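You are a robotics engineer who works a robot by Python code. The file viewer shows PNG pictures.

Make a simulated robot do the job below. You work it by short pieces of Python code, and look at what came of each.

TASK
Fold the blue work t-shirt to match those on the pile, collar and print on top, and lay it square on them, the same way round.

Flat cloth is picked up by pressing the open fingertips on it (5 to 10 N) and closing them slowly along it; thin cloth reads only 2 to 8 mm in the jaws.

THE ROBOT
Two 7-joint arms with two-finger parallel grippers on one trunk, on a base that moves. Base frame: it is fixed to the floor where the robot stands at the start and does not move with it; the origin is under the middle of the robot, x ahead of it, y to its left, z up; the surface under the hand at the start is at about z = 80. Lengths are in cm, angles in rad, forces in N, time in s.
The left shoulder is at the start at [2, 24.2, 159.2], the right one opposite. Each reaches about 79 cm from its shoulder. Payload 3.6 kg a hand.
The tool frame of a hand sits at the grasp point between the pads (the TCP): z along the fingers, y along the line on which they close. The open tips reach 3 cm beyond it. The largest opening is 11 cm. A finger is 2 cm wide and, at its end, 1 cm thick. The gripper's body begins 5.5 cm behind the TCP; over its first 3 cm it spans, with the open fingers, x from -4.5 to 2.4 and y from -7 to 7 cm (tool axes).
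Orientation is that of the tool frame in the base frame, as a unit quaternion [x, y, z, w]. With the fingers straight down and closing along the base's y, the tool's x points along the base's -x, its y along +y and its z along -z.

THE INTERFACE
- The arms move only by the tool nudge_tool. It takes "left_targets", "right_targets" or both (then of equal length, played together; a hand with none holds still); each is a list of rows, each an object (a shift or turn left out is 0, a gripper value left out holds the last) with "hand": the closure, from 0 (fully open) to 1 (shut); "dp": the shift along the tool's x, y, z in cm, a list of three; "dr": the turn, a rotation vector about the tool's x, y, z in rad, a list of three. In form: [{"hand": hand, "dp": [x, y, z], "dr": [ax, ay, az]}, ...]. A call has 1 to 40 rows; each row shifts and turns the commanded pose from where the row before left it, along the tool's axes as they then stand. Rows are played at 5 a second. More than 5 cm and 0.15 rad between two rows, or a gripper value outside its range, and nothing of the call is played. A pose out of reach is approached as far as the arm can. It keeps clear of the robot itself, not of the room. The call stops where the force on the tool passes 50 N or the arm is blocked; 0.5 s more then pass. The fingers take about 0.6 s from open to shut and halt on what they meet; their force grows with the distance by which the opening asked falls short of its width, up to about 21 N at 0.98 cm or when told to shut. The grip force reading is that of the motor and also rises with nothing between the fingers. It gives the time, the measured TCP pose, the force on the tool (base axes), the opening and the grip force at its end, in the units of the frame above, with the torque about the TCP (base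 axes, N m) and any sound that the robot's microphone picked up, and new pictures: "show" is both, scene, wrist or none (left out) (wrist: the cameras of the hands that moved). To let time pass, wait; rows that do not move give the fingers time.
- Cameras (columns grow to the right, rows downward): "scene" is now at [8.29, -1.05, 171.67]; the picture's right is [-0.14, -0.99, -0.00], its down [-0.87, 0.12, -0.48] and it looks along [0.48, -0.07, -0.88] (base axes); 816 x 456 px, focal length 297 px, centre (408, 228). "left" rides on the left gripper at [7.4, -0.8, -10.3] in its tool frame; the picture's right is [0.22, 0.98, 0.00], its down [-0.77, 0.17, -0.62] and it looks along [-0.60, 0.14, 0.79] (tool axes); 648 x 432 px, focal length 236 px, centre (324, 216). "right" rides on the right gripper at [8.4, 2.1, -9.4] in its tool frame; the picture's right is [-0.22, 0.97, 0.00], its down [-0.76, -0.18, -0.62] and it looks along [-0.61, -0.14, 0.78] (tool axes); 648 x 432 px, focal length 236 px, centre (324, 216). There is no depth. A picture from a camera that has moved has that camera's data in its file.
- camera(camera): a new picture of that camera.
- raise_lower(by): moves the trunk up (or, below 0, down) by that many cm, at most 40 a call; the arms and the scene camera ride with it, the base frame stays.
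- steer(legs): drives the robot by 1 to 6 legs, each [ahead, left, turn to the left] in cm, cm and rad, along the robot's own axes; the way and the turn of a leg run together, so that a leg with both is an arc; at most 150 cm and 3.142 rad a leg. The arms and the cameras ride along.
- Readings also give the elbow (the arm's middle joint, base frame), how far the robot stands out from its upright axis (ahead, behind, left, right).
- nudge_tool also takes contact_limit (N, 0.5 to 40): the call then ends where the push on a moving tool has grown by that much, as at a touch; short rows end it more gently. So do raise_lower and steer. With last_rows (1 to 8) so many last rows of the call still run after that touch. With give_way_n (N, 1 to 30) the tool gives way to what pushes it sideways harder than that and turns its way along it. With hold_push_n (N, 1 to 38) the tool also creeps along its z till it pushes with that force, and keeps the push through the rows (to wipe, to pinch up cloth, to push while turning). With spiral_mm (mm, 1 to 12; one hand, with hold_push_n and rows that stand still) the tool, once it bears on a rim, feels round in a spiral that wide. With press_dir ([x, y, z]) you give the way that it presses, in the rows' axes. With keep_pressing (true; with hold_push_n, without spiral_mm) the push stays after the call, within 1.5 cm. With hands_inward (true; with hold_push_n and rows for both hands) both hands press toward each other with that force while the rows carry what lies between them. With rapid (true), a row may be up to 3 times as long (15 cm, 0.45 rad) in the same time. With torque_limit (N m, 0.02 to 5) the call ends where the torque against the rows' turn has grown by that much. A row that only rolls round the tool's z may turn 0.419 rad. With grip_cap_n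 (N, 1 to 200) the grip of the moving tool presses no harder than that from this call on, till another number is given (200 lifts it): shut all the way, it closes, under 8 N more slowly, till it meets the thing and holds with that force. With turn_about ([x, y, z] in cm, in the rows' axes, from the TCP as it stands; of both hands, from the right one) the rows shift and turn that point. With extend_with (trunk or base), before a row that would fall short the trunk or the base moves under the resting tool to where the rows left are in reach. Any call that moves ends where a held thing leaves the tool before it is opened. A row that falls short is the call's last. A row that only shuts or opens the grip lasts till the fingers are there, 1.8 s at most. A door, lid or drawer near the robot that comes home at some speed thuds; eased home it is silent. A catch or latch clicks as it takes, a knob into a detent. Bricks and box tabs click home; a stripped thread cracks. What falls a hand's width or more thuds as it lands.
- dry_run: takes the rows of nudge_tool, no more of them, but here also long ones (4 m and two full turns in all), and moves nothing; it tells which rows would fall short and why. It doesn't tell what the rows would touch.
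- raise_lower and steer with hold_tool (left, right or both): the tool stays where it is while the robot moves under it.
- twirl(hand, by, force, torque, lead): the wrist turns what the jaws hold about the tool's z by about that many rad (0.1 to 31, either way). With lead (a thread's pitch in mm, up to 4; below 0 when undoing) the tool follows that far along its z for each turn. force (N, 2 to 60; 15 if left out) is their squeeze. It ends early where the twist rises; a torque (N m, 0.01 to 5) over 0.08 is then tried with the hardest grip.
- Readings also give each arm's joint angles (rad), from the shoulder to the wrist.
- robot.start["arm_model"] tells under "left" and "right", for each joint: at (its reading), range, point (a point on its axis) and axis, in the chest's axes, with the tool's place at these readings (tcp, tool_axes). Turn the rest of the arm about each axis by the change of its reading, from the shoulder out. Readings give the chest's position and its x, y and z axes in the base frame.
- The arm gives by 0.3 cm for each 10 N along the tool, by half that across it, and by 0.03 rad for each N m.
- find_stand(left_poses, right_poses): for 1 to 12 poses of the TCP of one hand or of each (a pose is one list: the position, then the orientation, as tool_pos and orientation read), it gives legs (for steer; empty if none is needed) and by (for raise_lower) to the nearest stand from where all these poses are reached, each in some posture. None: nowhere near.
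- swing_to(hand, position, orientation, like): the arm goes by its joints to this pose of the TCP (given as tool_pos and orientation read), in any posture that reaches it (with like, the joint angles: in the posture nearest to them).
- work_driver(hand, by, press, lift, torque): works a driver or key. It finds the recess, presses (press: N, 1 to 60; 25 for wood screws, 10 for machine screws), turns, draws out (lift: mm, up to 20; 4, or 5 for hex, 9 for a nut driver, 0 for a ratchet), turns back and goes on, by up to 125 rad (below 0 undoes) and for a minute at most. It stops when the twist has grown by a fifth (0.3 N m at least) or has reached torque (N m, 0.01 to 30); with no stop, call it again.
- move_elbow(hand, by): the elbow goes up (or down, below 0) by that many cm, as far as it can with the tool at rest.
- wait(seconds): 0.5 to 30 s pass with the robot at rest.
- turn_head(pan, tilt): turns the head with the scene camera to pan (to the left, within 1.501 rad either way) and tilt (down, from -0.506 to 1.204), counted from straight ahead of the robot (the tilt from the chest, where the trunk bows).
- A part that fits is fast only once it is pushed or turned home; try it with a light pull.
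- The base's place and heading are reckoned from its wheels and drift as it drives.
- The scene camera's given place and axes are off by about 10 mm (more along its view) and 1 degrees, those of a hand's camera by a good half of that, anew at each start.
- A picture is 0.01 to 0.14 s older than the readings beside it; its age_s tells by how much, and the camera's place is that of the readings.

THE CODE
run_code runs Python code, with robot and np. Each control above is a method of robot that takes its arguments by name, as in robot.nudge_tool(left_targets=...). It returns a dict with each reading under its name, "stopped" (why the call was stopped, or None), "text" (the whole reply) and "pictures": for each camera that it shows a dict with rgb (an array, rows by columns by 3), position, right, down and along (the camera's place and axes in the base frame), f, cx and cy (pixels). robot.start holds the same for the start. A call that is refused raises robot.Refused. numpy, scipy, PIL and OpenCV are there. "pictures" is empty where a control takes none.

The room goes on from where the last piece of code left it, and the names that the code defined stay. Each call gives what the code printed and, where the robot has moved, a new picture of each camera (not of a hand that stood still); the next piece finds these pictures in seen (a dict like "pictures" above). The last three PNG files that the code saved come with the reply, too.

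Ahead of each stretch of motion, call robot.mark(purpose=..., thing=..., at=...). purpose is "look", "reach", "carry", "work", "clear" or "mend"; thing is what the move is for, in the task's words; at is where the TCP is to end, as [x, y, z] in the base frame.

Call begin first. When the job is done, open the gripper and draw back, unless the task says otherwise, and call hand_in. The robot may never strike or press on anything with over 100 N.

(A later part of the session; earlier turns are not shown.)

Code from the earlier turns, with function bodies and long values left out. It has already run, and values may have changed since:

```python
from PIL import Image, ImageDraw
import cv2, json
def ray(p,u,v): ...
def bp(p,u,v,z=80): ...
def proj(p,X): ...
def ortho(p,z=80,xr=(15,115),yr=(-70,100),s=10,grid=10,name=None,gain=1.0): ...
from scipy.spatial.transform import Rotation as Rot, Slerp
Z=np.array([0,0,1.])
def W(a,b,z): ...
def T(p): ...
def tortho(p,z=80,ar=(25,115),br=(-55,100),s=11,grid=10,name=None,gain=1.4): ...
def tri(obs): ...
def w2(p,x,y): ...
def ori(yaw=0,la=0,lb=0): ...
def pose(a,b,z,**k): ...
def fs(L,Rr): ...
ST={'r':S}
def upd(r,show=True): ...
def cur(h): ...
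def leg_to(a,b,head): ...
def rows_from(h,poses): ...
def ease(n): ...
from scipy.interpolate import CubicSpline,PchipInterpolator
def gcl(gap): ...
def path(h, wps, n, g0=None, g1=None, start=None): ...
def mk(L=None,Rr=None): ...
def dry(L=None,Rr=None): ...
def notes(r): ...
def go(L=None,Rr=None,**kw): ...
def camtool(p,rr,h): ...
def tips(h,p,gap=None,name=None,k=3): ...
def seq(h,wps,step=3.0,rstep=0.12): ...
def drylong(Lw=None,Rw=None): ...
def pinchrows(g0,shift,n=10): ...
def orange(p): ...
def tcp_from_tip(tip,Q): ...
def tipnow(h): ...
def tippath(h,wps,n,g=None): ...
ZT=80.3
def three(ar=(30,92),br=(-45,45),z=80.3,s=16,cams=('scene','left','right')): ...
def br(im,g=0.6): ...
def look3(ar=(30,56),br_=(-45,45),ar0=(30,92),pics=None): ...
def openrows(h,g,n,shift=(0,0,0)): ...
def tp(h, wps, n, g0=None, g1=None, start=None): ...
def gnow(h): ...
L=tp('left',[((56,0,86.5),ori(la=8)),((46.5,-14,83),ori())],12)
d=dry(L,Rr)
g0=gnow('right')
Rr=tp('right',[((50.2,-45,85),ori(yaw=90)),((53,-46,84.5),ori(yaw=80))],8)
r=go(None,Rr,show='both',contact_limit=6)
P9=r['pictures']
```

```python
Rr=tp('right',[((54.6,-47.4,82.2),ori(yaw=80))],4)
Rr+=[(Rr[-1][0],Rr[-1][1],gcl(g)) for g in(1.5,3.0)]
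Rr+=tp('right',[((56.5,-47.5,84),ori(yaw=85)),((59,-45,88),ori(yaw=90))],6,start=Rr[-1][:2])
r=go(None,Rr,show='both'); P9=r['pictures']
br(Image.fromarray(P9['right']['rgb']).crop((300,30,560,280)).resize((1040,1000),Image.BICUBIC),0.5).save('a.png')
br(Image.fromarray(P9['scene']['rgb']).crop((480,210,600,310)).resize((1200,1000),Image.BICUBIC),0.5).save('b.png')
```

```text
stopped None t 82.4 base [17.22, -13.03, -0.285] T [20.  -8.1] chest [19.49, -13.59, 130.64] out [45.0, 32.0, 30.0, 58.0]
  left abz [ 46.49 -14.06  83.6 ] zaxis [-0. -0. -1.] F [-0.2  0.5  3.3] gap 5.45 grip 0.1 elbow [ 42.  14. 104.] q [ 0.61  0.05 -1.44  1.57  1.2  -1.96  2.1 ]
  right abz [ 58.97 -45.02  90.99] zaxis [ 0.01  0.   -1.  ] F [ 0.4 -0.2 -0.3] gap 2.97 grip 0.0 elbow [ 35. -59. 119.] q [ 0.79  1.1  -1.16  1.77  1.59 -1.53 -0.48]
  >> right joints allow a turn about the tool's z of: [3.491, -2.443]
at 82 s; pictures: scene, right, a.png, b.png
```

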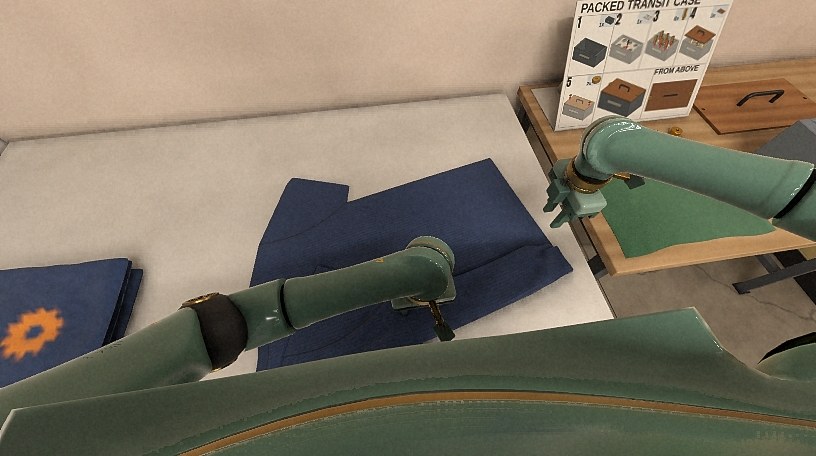

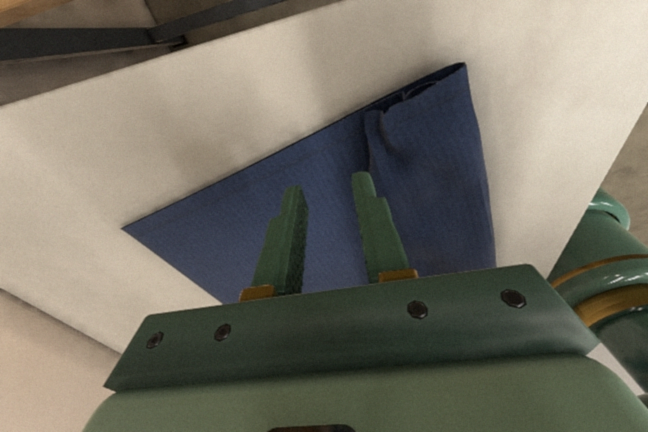

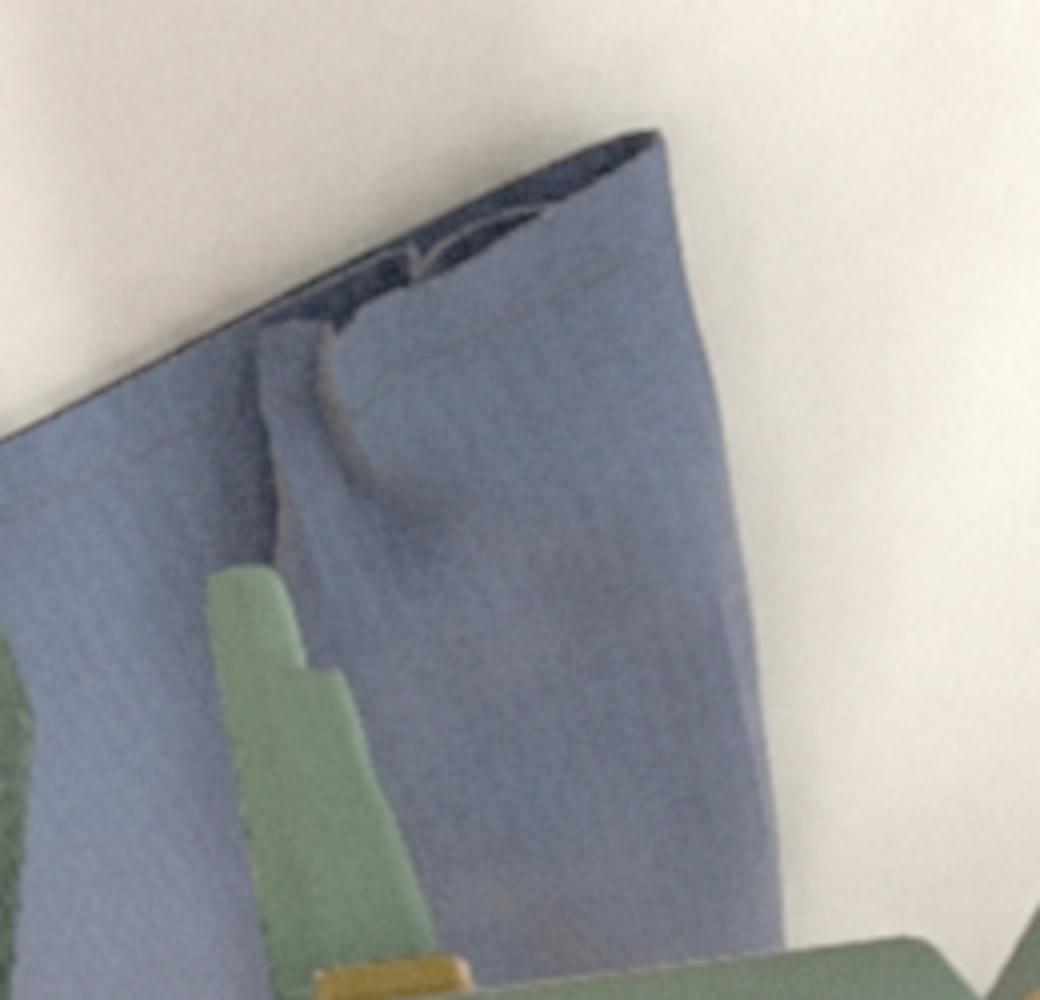

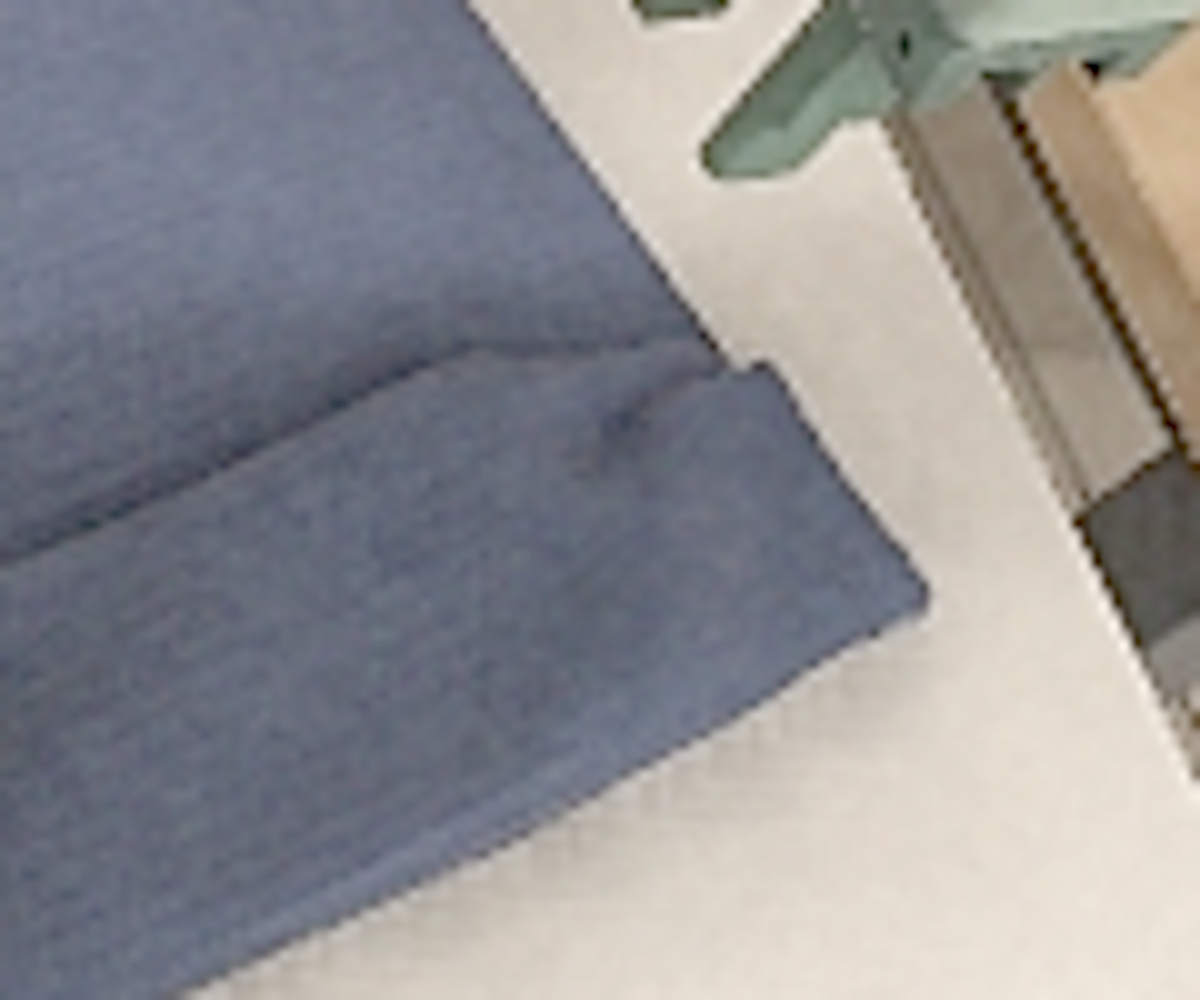

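```python
PH=np.radians(11.95)
def setframe(deg):
    global PH,nv,tv
    PH=np.radians(deg); nv=np.array([np.cos(PH),np.sin(PH)]); tv=np.array([np.sin(PH),-np.cos(PH)])
setframe(11.95)
def NT(n,t,z): p=n*nv+t*tv; return (p[0],p[1],z)
def toNT(p): return np.round([p[:2]@nv,p[:2]@tv,p[2]],2)
def o2(yaw=0,ln=0,lt=0):
    # yaw relative to the shirt; fingers lean toward +n (ln) and toward the hem +t (lt)
    return Rot.from_rotvec(Z*PH)*ori(yaw=yaw,la=ln,lb=-lt)
def sortho(p,z=80.4,nr=(28,92),tr=(-18,64),s=18,grid=5,name=None,gain=1.7):
    xs=np.arange(nr[1],nr[0],-1/s); ys=np.arange(tr[0],tr[1],1/s)
    X,Y=np.meshgrid(xs,ys,indexing='ij')
    Wd=X[...,None]*W(*nv,0)+Y[...,None]*W(*tv,0)+z*Z
    uv=proj(p,Wd).astype(np.float32)
    o=cv2.remap(p['rgb'],uv[...,0]-0.5,uv[...,1]-0.5,cv2.INTER_CUBIC)
    o[((Wd-p['position'])@p['along'])<=0]=0
    im=Image.fromarray((255*(o/255.)**(1/gain)).astype(np.uint8)); d=ImageDraw.Draw(im,'RGBA')
    for x in range(int(np.ceil(nr[0]/grid))*grid,int(nr[1])+1,grid):
        d.line([(0,(nr[1]-x)*s),(im.width,(nr[1]-x)*s)],fill=(255,255,0,60)); d.text((2,(nr[1]-x)*s),str(x),fill=(255,0,0))
    for y in range(int(np.ceil(tr[0]/grid))*grid,int(tr[1])+1,grid):
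        d.line([((y-tr[0])*s,0),((y-tr[0])*s,im.height)],fill=(255,255,0,60)); d.text(((y-tr[0])*s+2,2),str(y),fill=(255,0,0))
    if name: im.save(name)
    return im
sortho(seen['scene'],name='a.png')
G=gcl(3.6)
L=tp('left',[((47.5,-13,85),ori(yaw=-3)),((62,0,89),ori(yaw=-42)),(NT(81,6.3,90.3),o2(-90))],18,gnow('left'),G)
Rr=tp('right',[(NT(70.2,55.2,90.3),o2(90))],18,gnow('right'),G)
d=dry(L,Rr)
```

```text
every row is in reach
at 82 s; pictures: scene, a.png
```

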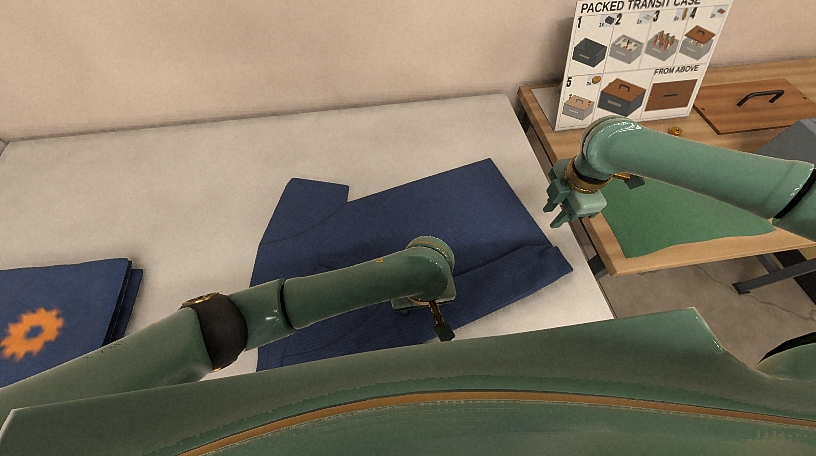

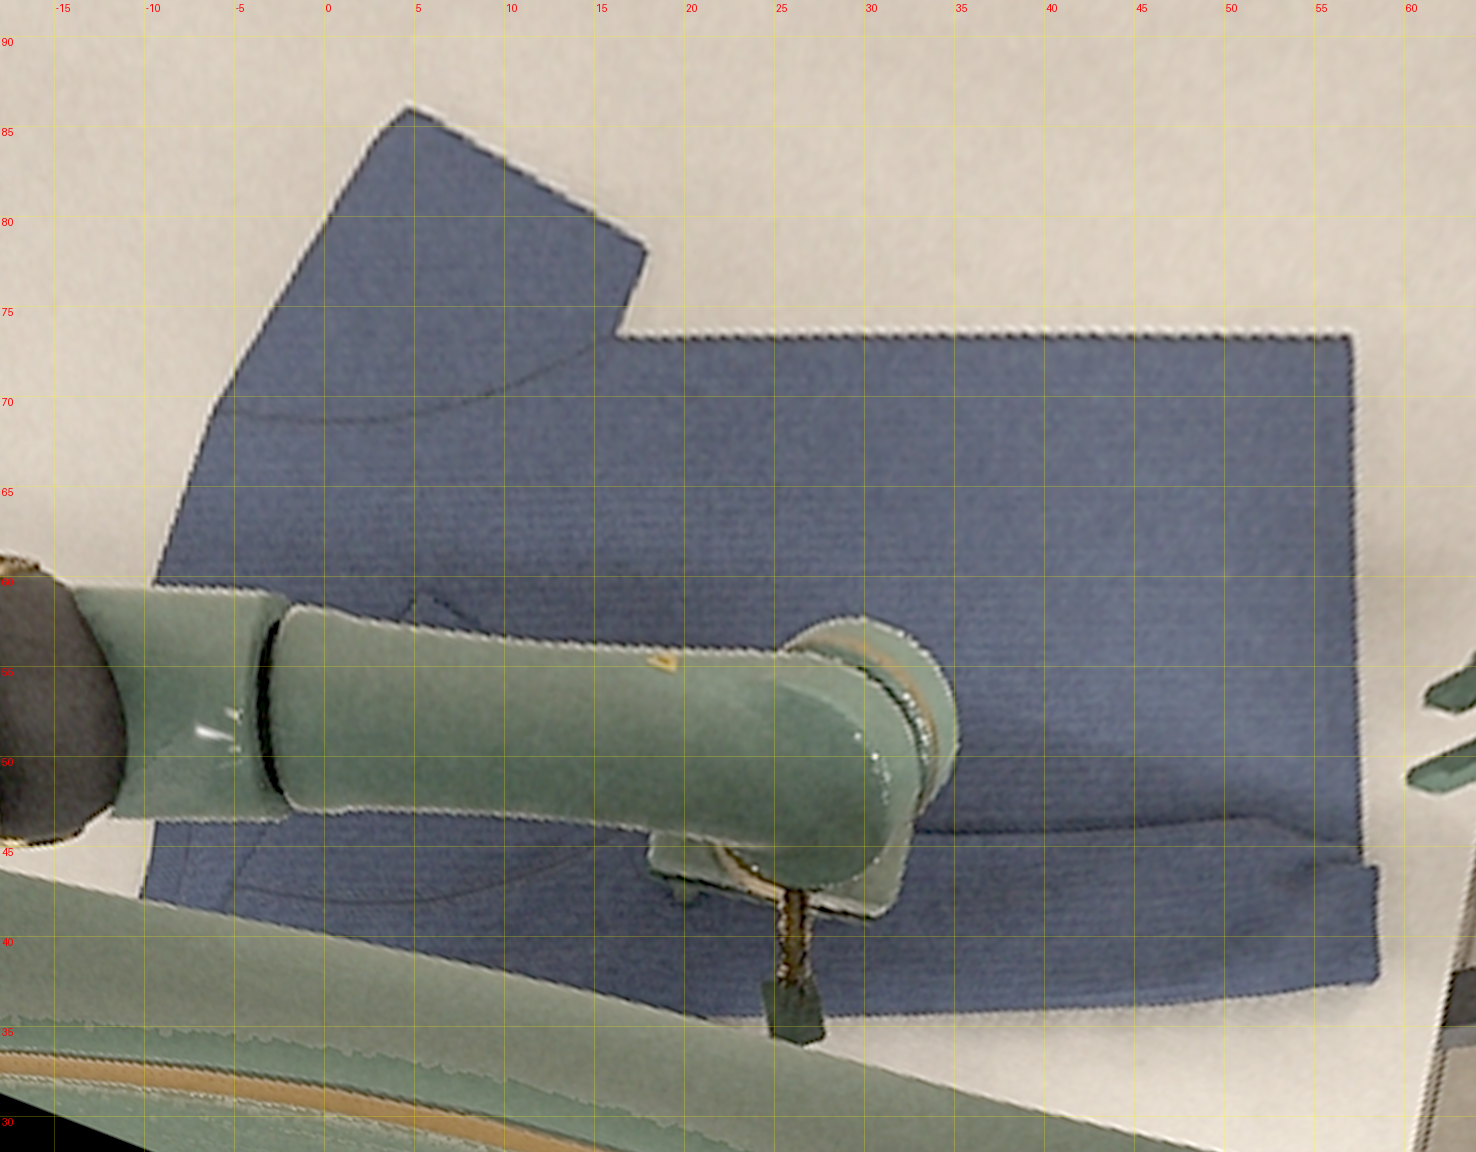

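```python
robot.mark(purpose='reach',thing='blue work t-shirt (far sleeve and hem corner)',at=list(W(*NT(81,6.3,85.5))))
r=go(L,Rr)
r=upd(robot.raise_lower(by=-7.5));notes(r)
for h in('left','right'): print(h,toNT(tipnow(h)))
```

```text
stopped None t 86.7 base [17.22, -13.03, -0.285] T [20.  -8.1] chest [19.54, -13.58, 130.64] out [67.0, 32.0, 35.0, 41.0]
  left abz [80.54 10.61 93.08] zaxis [-0. -0. -1.] F [-2.3  1.6  0.5] gap 3.59 grip 0.2 elbow [ 53.  19. 118.] q [ 1.16  0.18 -1.01  0.61  1.46 -1.73 -0.46]
  right abz [ 80.14 -39.39  93.18] zaxis [-0.  0. -1.] F [ 0.2 -0.1  0.2] gap 3.51 grip 0.1 elbow [ 52. -40. 119.] q [ 1.21  0.32 -1.11  0.5   1.59 -1.64 -1.18]
  >> left joints allow a turn about the tool's z of: [2.443, -3.491]
  >> right joints allow a turn about the tool's z of: [4.189, -1.745]
stopped None t 88.2 base [17.22, -13.03, -0.285] T [20.  -8.1] chest [21.13, -14.04, 123.18] out [67.0, 32.0, 35.0, 41.0]
  left abz [80.5  10.68 85.66] zaxis [ 0. -0. -1.] F [-2.1  1.7  0.8] gap 3.59 grip 0.0 elbow [ 53.  19. 106.] q [ 1.03  0.16 -0.63  0.83  1.22 -1.96 -0.37]
  right abz [ 80.1  -39.41  85.79] zaxis [-0.01  0.   -1.  ] F [ 0.3  0.1 -0.3] gap 3.51 grip 0.1 elbow [ 51. -41. 108.] q [ 1.08  0.33 -0.63  0.74  1.29 -1.89 -1.06]
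left [80.96  6.23 82.66]
right [70.19 55.12 82.79]
at 88 s; pictures: scene, right, left
```

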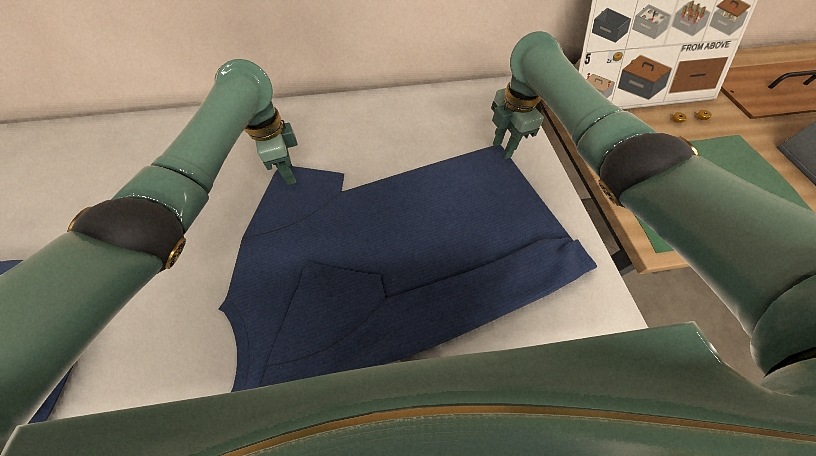

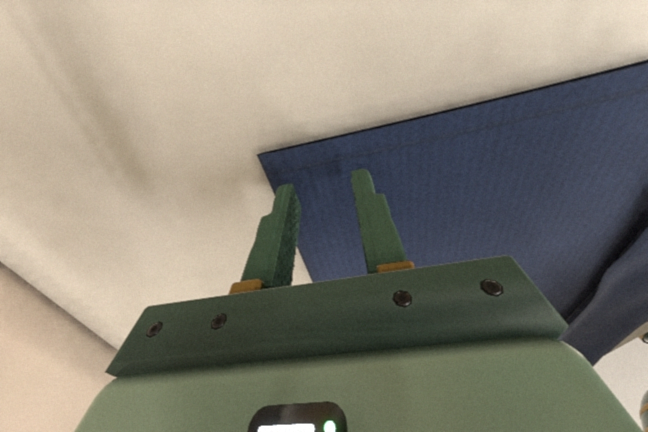

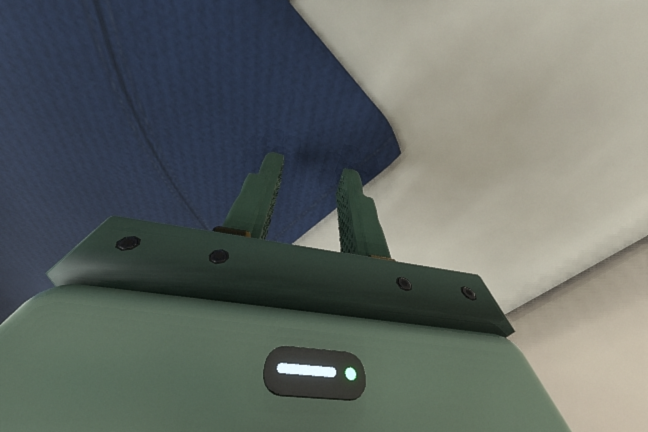

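```python
def foot(im,h,nr,tr,s):
    d=ImageDraw.Draw(im);p,R=cur(h);g=ST['r'][h+'_finger_gap']
    for sg in(-1,1):
        q=[toNT(T(p+R.apply([x,sg*(g/2+y),3]))) for x,y in((-1,0),(1,0),(1,1),(-1,1),(-1,0))]
        d.line([((u[1]-tr[0])*s,(nr[1]-u[0])*s) for u in q],fill=(255,0,0),width=2)
    return im
def pair(pics,z=80.3,half=9,s=40,name='a.png'):
    c=Image.new('RGB',(2*2*half*s+10,2*half*s))
    for i,h in enumerate(('left','right')):
        q=np.round(toNT(tipnow(h)));nr=(q[0]-half,q[0]+half);tr=(q[1]-half,q[1]+half)
        c.paste(foot(sortho(pics[h],z=z,nr=nr,tr=tr,s=s,grid=2),h,nr,tr,s),(i*(2*half*s+10),0))
    c.save(name)
pair(seen)
sortho(seen['scene'],name='b.png')
```

```text
at 88 s; pictures: a.png, b.png
```

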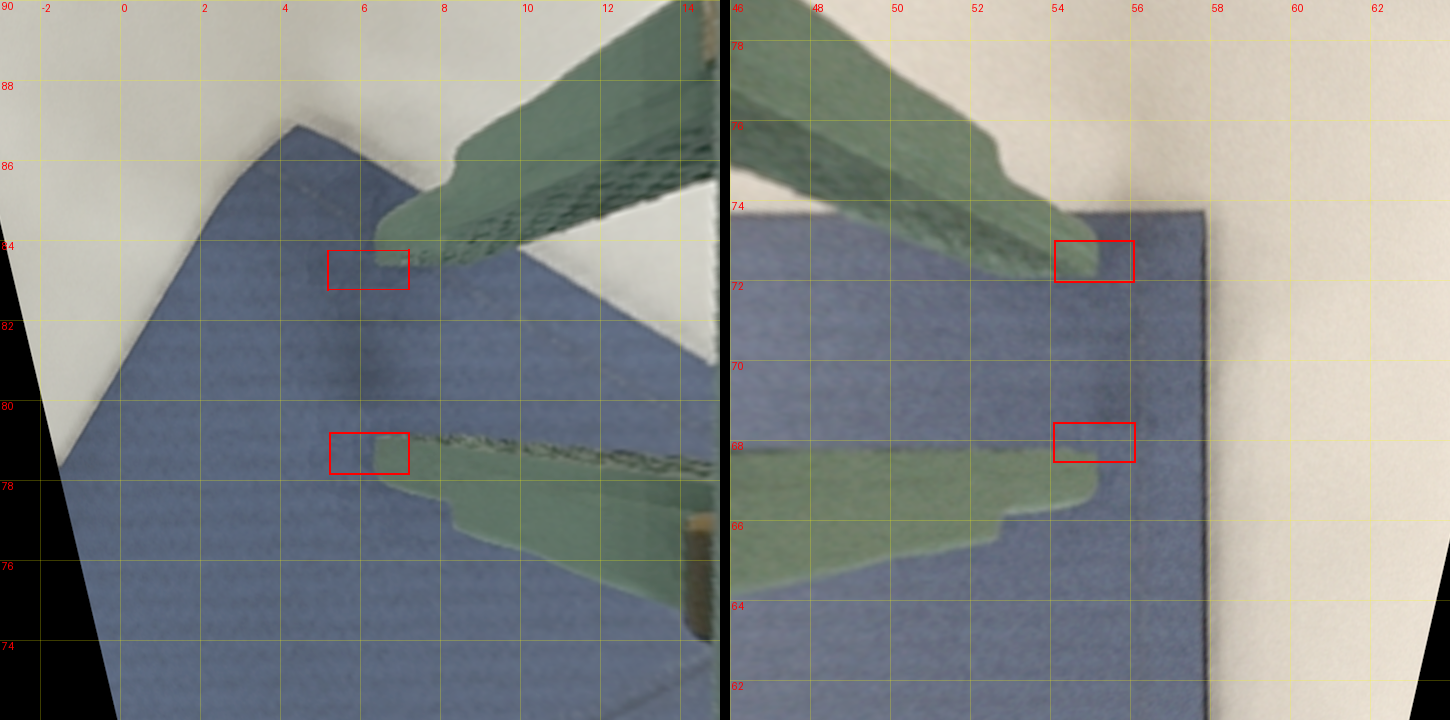

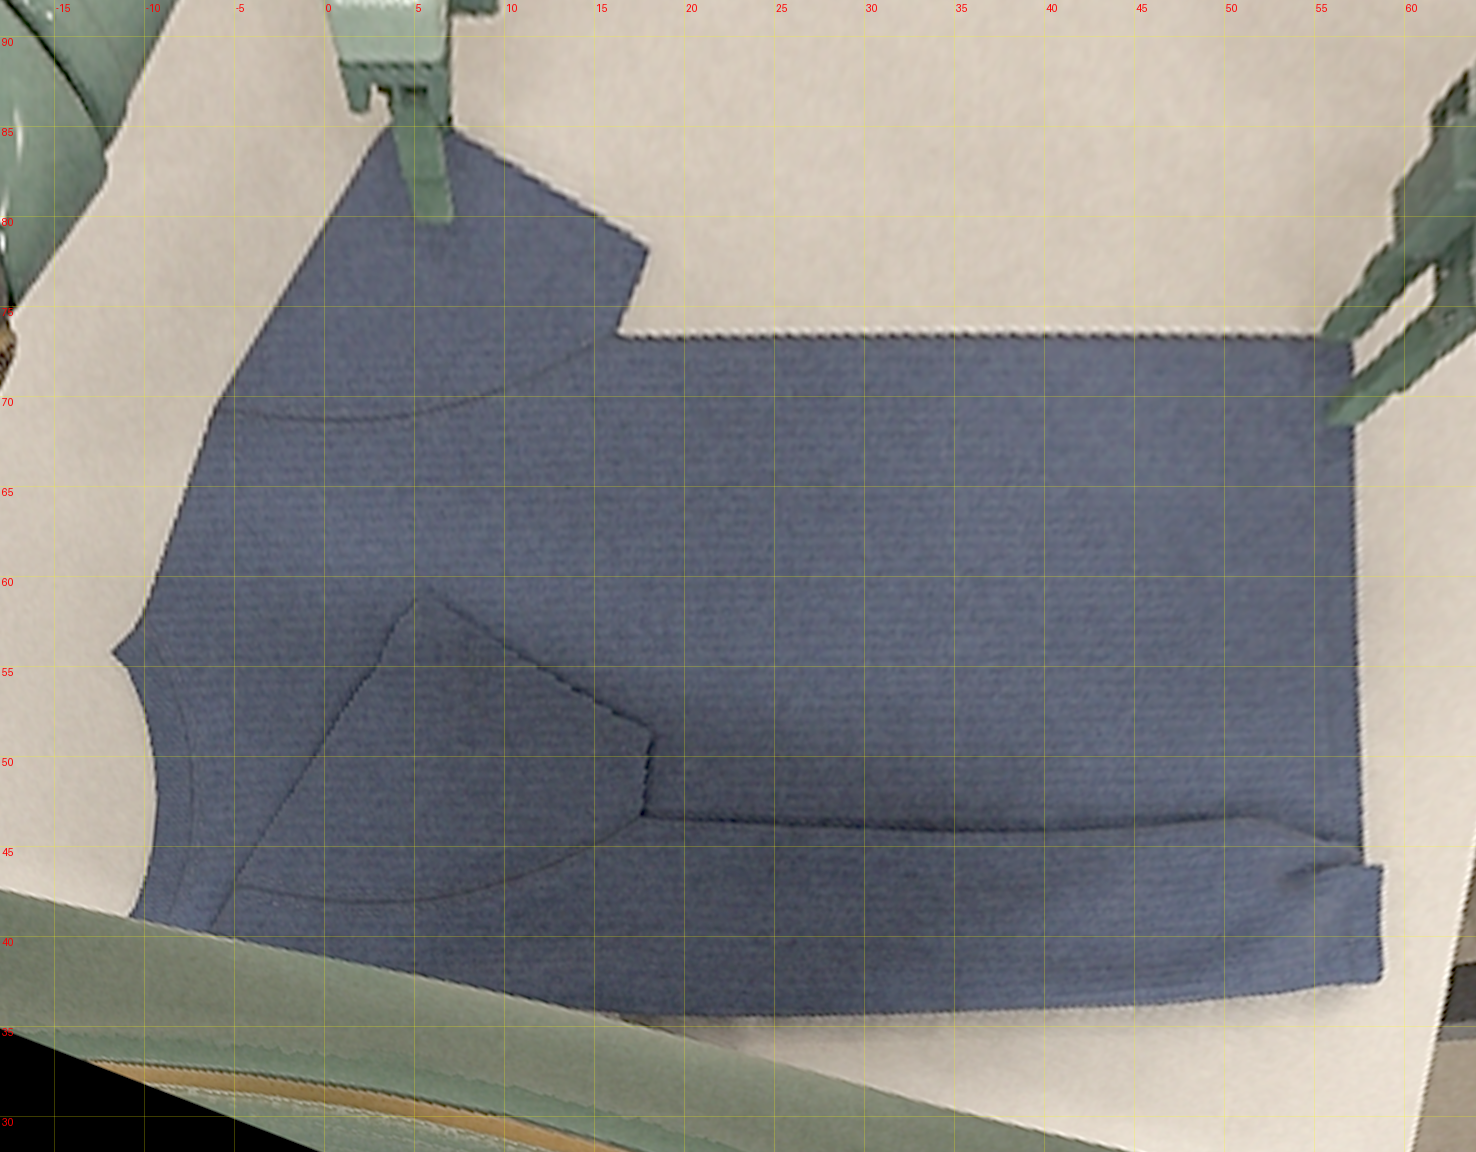

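```python
r=go(tp('left',[(NT(81.8,6.0,81.1),o2(-90))],3),tp('right',[(NT(70.9,55.5,81.1),o2(90))],3))
robot.mark(purpose='work',thing='blue work t-shirt: pinch the far side',at=list(W(*NT(80.2,6,83.4))))
st=[{'dp':[0,0,0]}]*6
r=upd(robot.nudge_tool(left_targets=st+pinchrows(G,-1.6,7),right_targets=st+pinchrows(G,1.6,7),hold_push_n=6));notes(r)
for h in('left','right'): print(h,toNT(tipnow(h)))
```

```text
stopped None t 89.2 base [17.22, -13.03, -0.285] T [20.  -8.1] chest [21.19, -14.1, 123.14] out [67.0, 32.0, 34.0, 41.0]
  left abz [81.33 11.   84.08] zaxis [-0. -0. -1.] F [-2.1  1.6  0.7] gap 3.59 grip 0.0 elbow [ 53.  18. 107.] q [ 1.07  0.13 -0.65  0.68  1.17 -1.84 -0.49]
  right abz [ 80.89 -39.64  84.04] zaxis [ 0.   -0.01 -1.  ] F [ 0.4  0.  -0.2] gap 3.51 grip 0.0 elbow [ 52. -40. 109.] q [ 1.11  0.28 -0.66  0.59  1.23 -1.76 -1.16]
  >> left joints allow a turn about the tool's z of: [2.443, -3.665]
  >> right joints allow a turn about the tool's z of: [4.189, -1.745]
stopped None t 92.3 base [17.23, -13.03, -0.285] T [20.  -8.1] chest [21.13, -14.03, 123.16] out [66.0, 32.0, 35.0, 41.0]
  left abz [79.75 10.69 83.36] zaxis [ 0.01 -0.   -1.  ] F [-0.8  1.9  6.4] gap 0.62 grip 2.5 elbow [ 52.  19. 105.] q [ 1.    0.17 -0.65  0.84  1.18 -1.89 -0.41]
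  right abz [ 79.47 -39.89  83.39] zaxis [ 0.01 -0.   -1.  ] F [1.5 1.3 7. ] gap 0.32 grip 20.8 elbow [ 51. -41. 107.] q [ 1.03  0.34 -0.64  0.74  1.25 -1.8  -1.1 ]
  >> left joints allow a turn about the tool's z of: [2.618, -4.014]
  >> right joints allow a turn about the tool's z of: [4.189, -1.92]
left [80.26  6.06 80.36]
right [69.51 55.49 80.39]
at 92 s; pictures: scene, right, left
```

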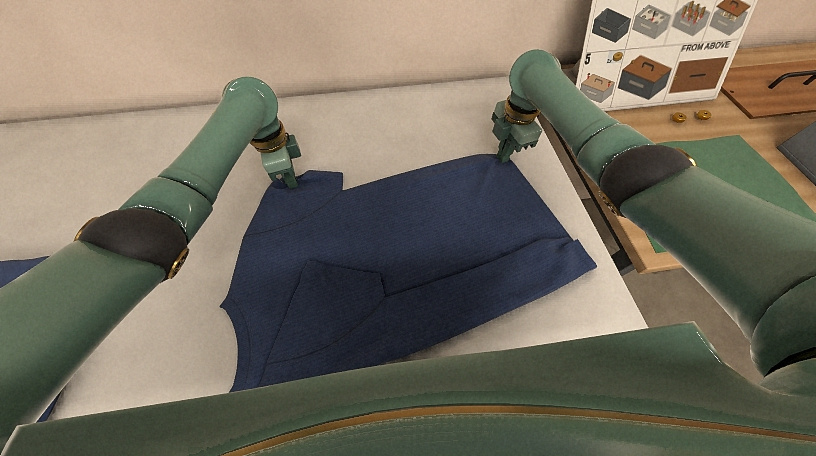

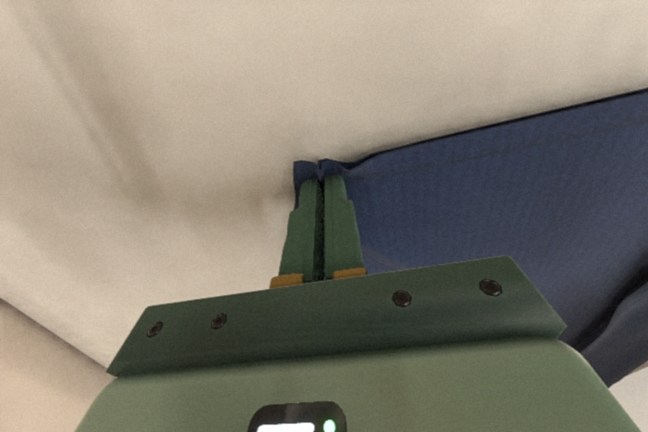

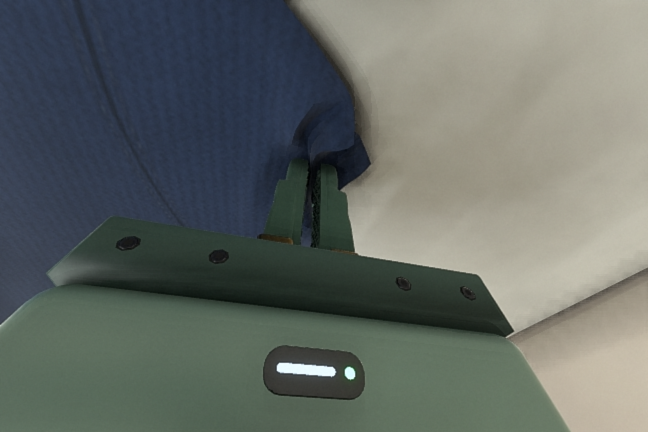

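```python
def ease_off(h,dz=(0.2,0.45,0.9)):
    p,R=cur(h); return [(p+Z*z,R,1.0) for z in dz]
L=ease_off('left');Rr=ease_off('right')
def tps(h,wps,n,start):
    p,R=start; pts=np.array([T(p+3*R.apply([0,0,1]))]+[w[0] for w in wps],float); Rs=Rot.concatenate([R]+[w[1] for w in wps])
    s=np.linspace(0,1,len(pts)); f=CubicSpline(s,pts,bc_type='natural'); sl=Slerp(s,Rs)
    return [(tcp_from_tip(f(x),sl(x)),sl(x),None) for x in np.clip(ease(n),0,1)]
L+=tps('left',[(NT(77.5,6.2,ZT+5.3),o2(-90,5)),(NT(71,6.3,ZT+9.3),o2(-90,12)),(NT(63,6.3,ZT+10.5),o2(-90,20)),(NT(55,6.3,ZT+8),o2(-90,28)),(NT(49.3,6.3,ZT+4),o2(-90,33))],22,L[-1][:2])
Rr+=tps('right',[(NT(68.5,55.5,ZT+2.3),o2(90,5)),(NT(66.2,55.5,ZT+3.5),o2(90,12)),(NT(63.4,55.5,ZT+3.8),o2(90,20)),(NT(60.8,55.5,ZT+3.3),o2(90,28)),(NT(58.8,55.5,ZT+2.6),o2(90,35))],22,Rr[-1][:2])
d=dry(L,Rr)
```

```text
left hand would fall short: row 22, 23, 24, 25 (row 22: the arm would meet the robot's body; short by 0.7 cm and 0.017 rad; the last pose is in reach with the trunk moved by 5.0 cm; with extend_with the robot looks for a place from which the rows are in reach)
at 92 s; pictures: scene
```

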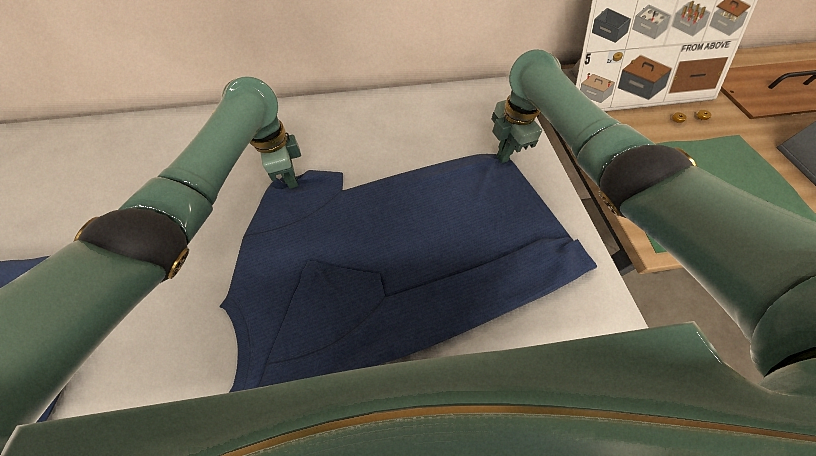

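```python
L=ease_off('left');Rr=ease_off('right')
L+=tps('left',[(NT(77.5,6.2,ZT+5.3),o2(-90,5)),(NT(71,6.3,ZT+9.3),o2(-90,12)),(NT(63,6.3,ZT+10.5),o2(-90,20))],13,L[-1][:2])
Rr+=tps('right',[(NT(68.5,55.5,ZT+2.3),o2(90,5)),(NT(66.2,55.5,ZT+3.5),o2(90,12)),(NT(63.4,55.5,ZT+3.8),o2(90,20))],13,Rr[-1][:2])
d=dry(L,Rr)
if 'every row' in d['text']:
    robot.mark(purpose='work',thing='blue work t-shirt: fold the far side in',at=list(W(*NT(45,6.3,85))))
    r=go(L,Rr)
    r=upd(robot.raise_lower(by=8,hold_tool='both'));notes(r)
```

```text
every row is in reach
stopped None t 96.0 base [17.22, -13.03, -0.285] T [20.  -8.1] chest [21.19, -14.06, 123.19] out [57.0, 32.0, 45.0, 51.0]
  left abz [61.94  6.68 93.53] zaxis [ 0.33  0.07 -0.94] F [-2.3  2.  -0.1] gap 0.43 grip 20.9 elbow [ 44.  30. 101.] q [ 0.71  0.53 -0.89  2.17  1.52 -2.52  0.71]
  right abz [ 72.41 -41.46  86.77] zaxis [ 0.33  0.07 -0.94] F [ 0.2  0.3 -0.2] gap 0.3 grip 20.3 elbow [ 39. -51. 102.] q [ 0.57  0.69 -0.48  1.62  1.26 -1.68 -0.89]
  >> left joints allow a turn about the tool's z of: [3.665, -2.269]
  >> right joints allow a turn about the tool's z of: [4.712, -2.094]
stopped None t 98.3 base [17.22, -13.03, -0.285] T [20.  -8.1] chest [19.38, -13.56, 131.17] out [57.0, 32.0, 45.0, 47.0]
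  left abz [61.94  6.61 93.43] zaxis [ 0.33  0.07 -0.94] F [-2.   2.   0.1] gap 0.41 grip 20.5 elbow [ 40.  29. 107.] q [ 0.55  0.51 -0.94  1.96  1.09 -2.09  0.34]
  right abz [ 72.4  -41.36  86.66] zaxis [ 0.33  0.07 -0.94] F [0.1 0.  0. ] gap 0.3 grip 20.0 elbow [ 38. -48. 108.] q [ 0.53  0.57 -0.53  1.32  1.09 -1.4  -1.11]
at 99 s; pictures: scene, right, left
```

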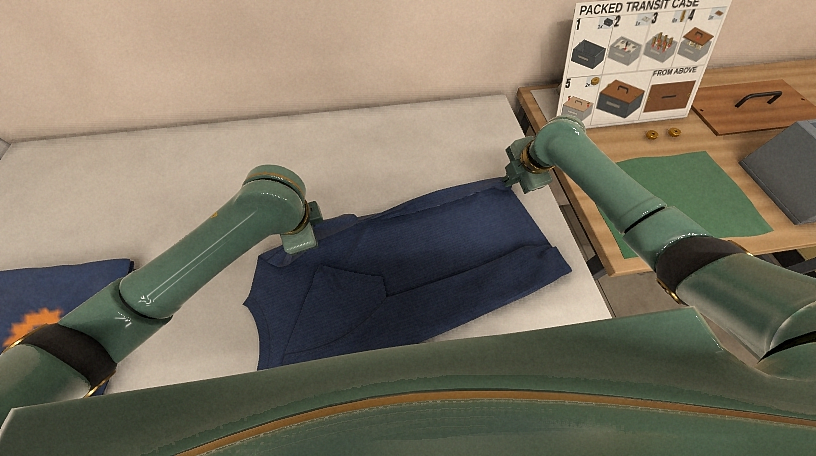

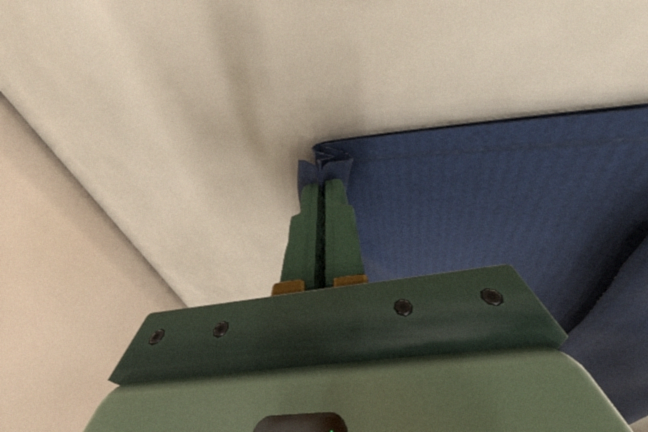

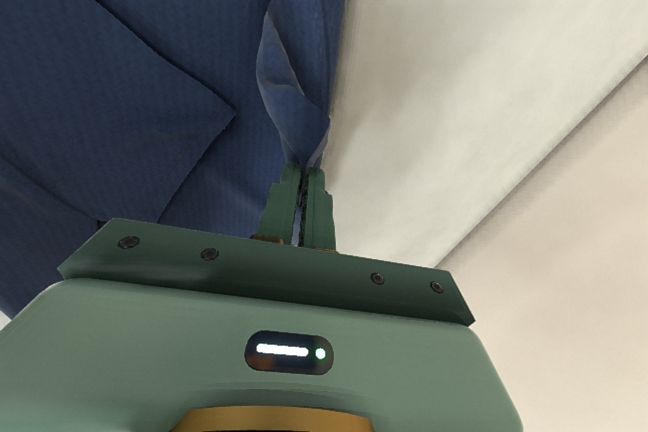

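```python
sortho(seen['scene'],name='a.png',nr=(32,80))
pair(seen,half=12,s=30,name='b.png')
L=tps('left',[(NT(55.5,6.3,ZT+8.2),o2(-90,28)),(NT(49.3,6.3,ZT+4),o2(-90,33))],10,cur('left'))
Rr=tps('right',[(NT(61,55.5,ZT+3.3),o2(90,28)),(NT(58.8,55.5,ZT+2.6),o2(90,35))],10,cur('right'))
d=dry(L,Rr)
```

```text
every row is in reach
at 100 s; pictures: scene, a.png, b.png
```

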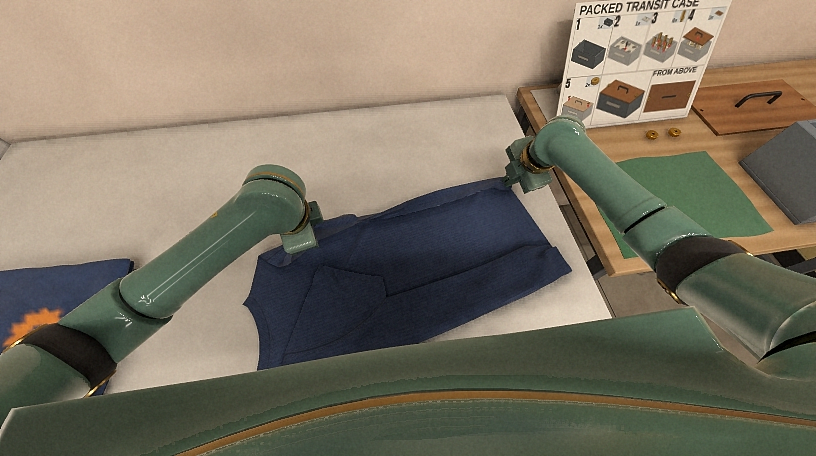

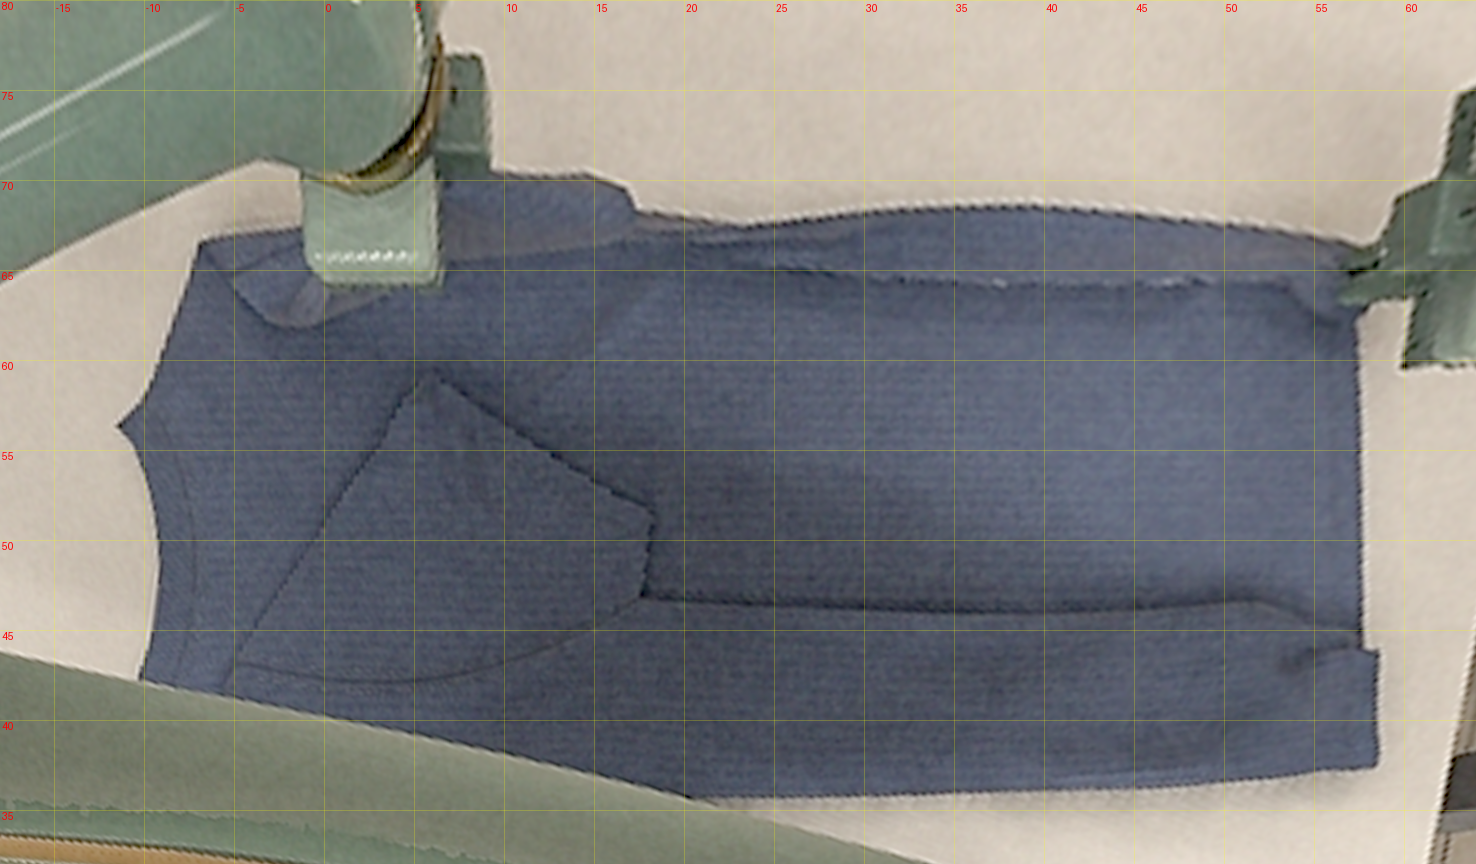

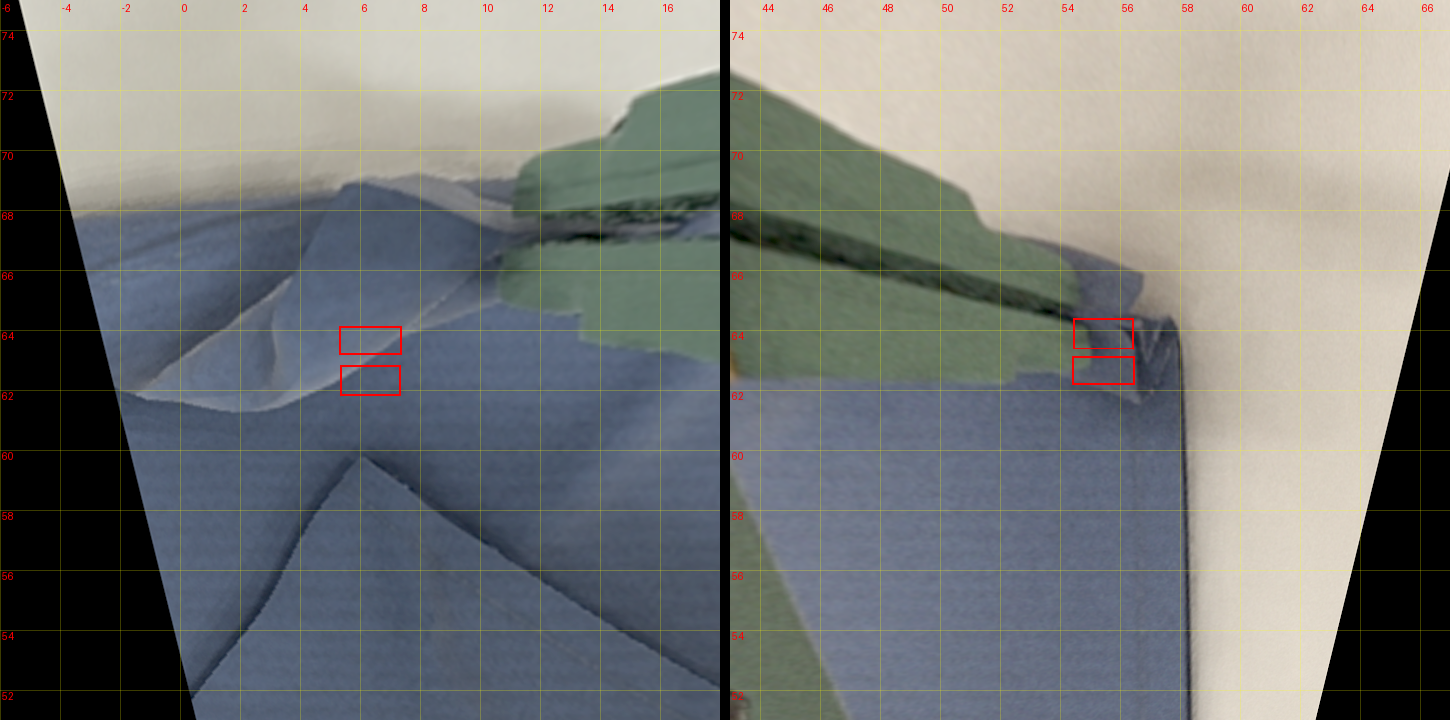

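```python
r=go(L,Rr,show='both')
sortho(r['pictures']['scene'],name='a.png',nr=(32,80))
c=Image.new('RGB',(1476,1080))
c.paste(sortho(r['pictures']['left'],nr=(42,72)),(0,0));c.paste(sortho(r['pictures']['right'],nr=(42,72)),(0,540));c.save('b.png')
```

```text
stopped None t 102.0 base [17.22, -13.03, -0.285] T [20.  -8.1] chest [19.36, -13.57, 131.17] out [50.0, 32.0, 44.0, 51.0]
  left abz [47.92  3.63 86.94] zaxis [ 0.53  0.11 -0.84] F [-3.2  1.9 -0.5] gap 0.38 grip 20.8 elbow [ 31.  30. 103.] q [ 0.24  0.54 -1.28  2.13  0.41 -2.    0.62]
  right abz [ 67.3  -42.51  85.38] zaxis [ 0.57  0.12 -0.82] F [ 0.1 -0.4  0. ] gap 0.3 grip 19.7 elbow [ 29. -52. 107.] q [ 0.19  0.71 -0.43  1.59  0.87 -0.95 -1.18]
  >> left joints allow a turn about the tool's z of: [4.712, -2.967]
  >> right joints allow a turn about the tool's z of: [3.491, -3.665]
at 103 s; pictures: scene, right, left, a.png, b.png
```

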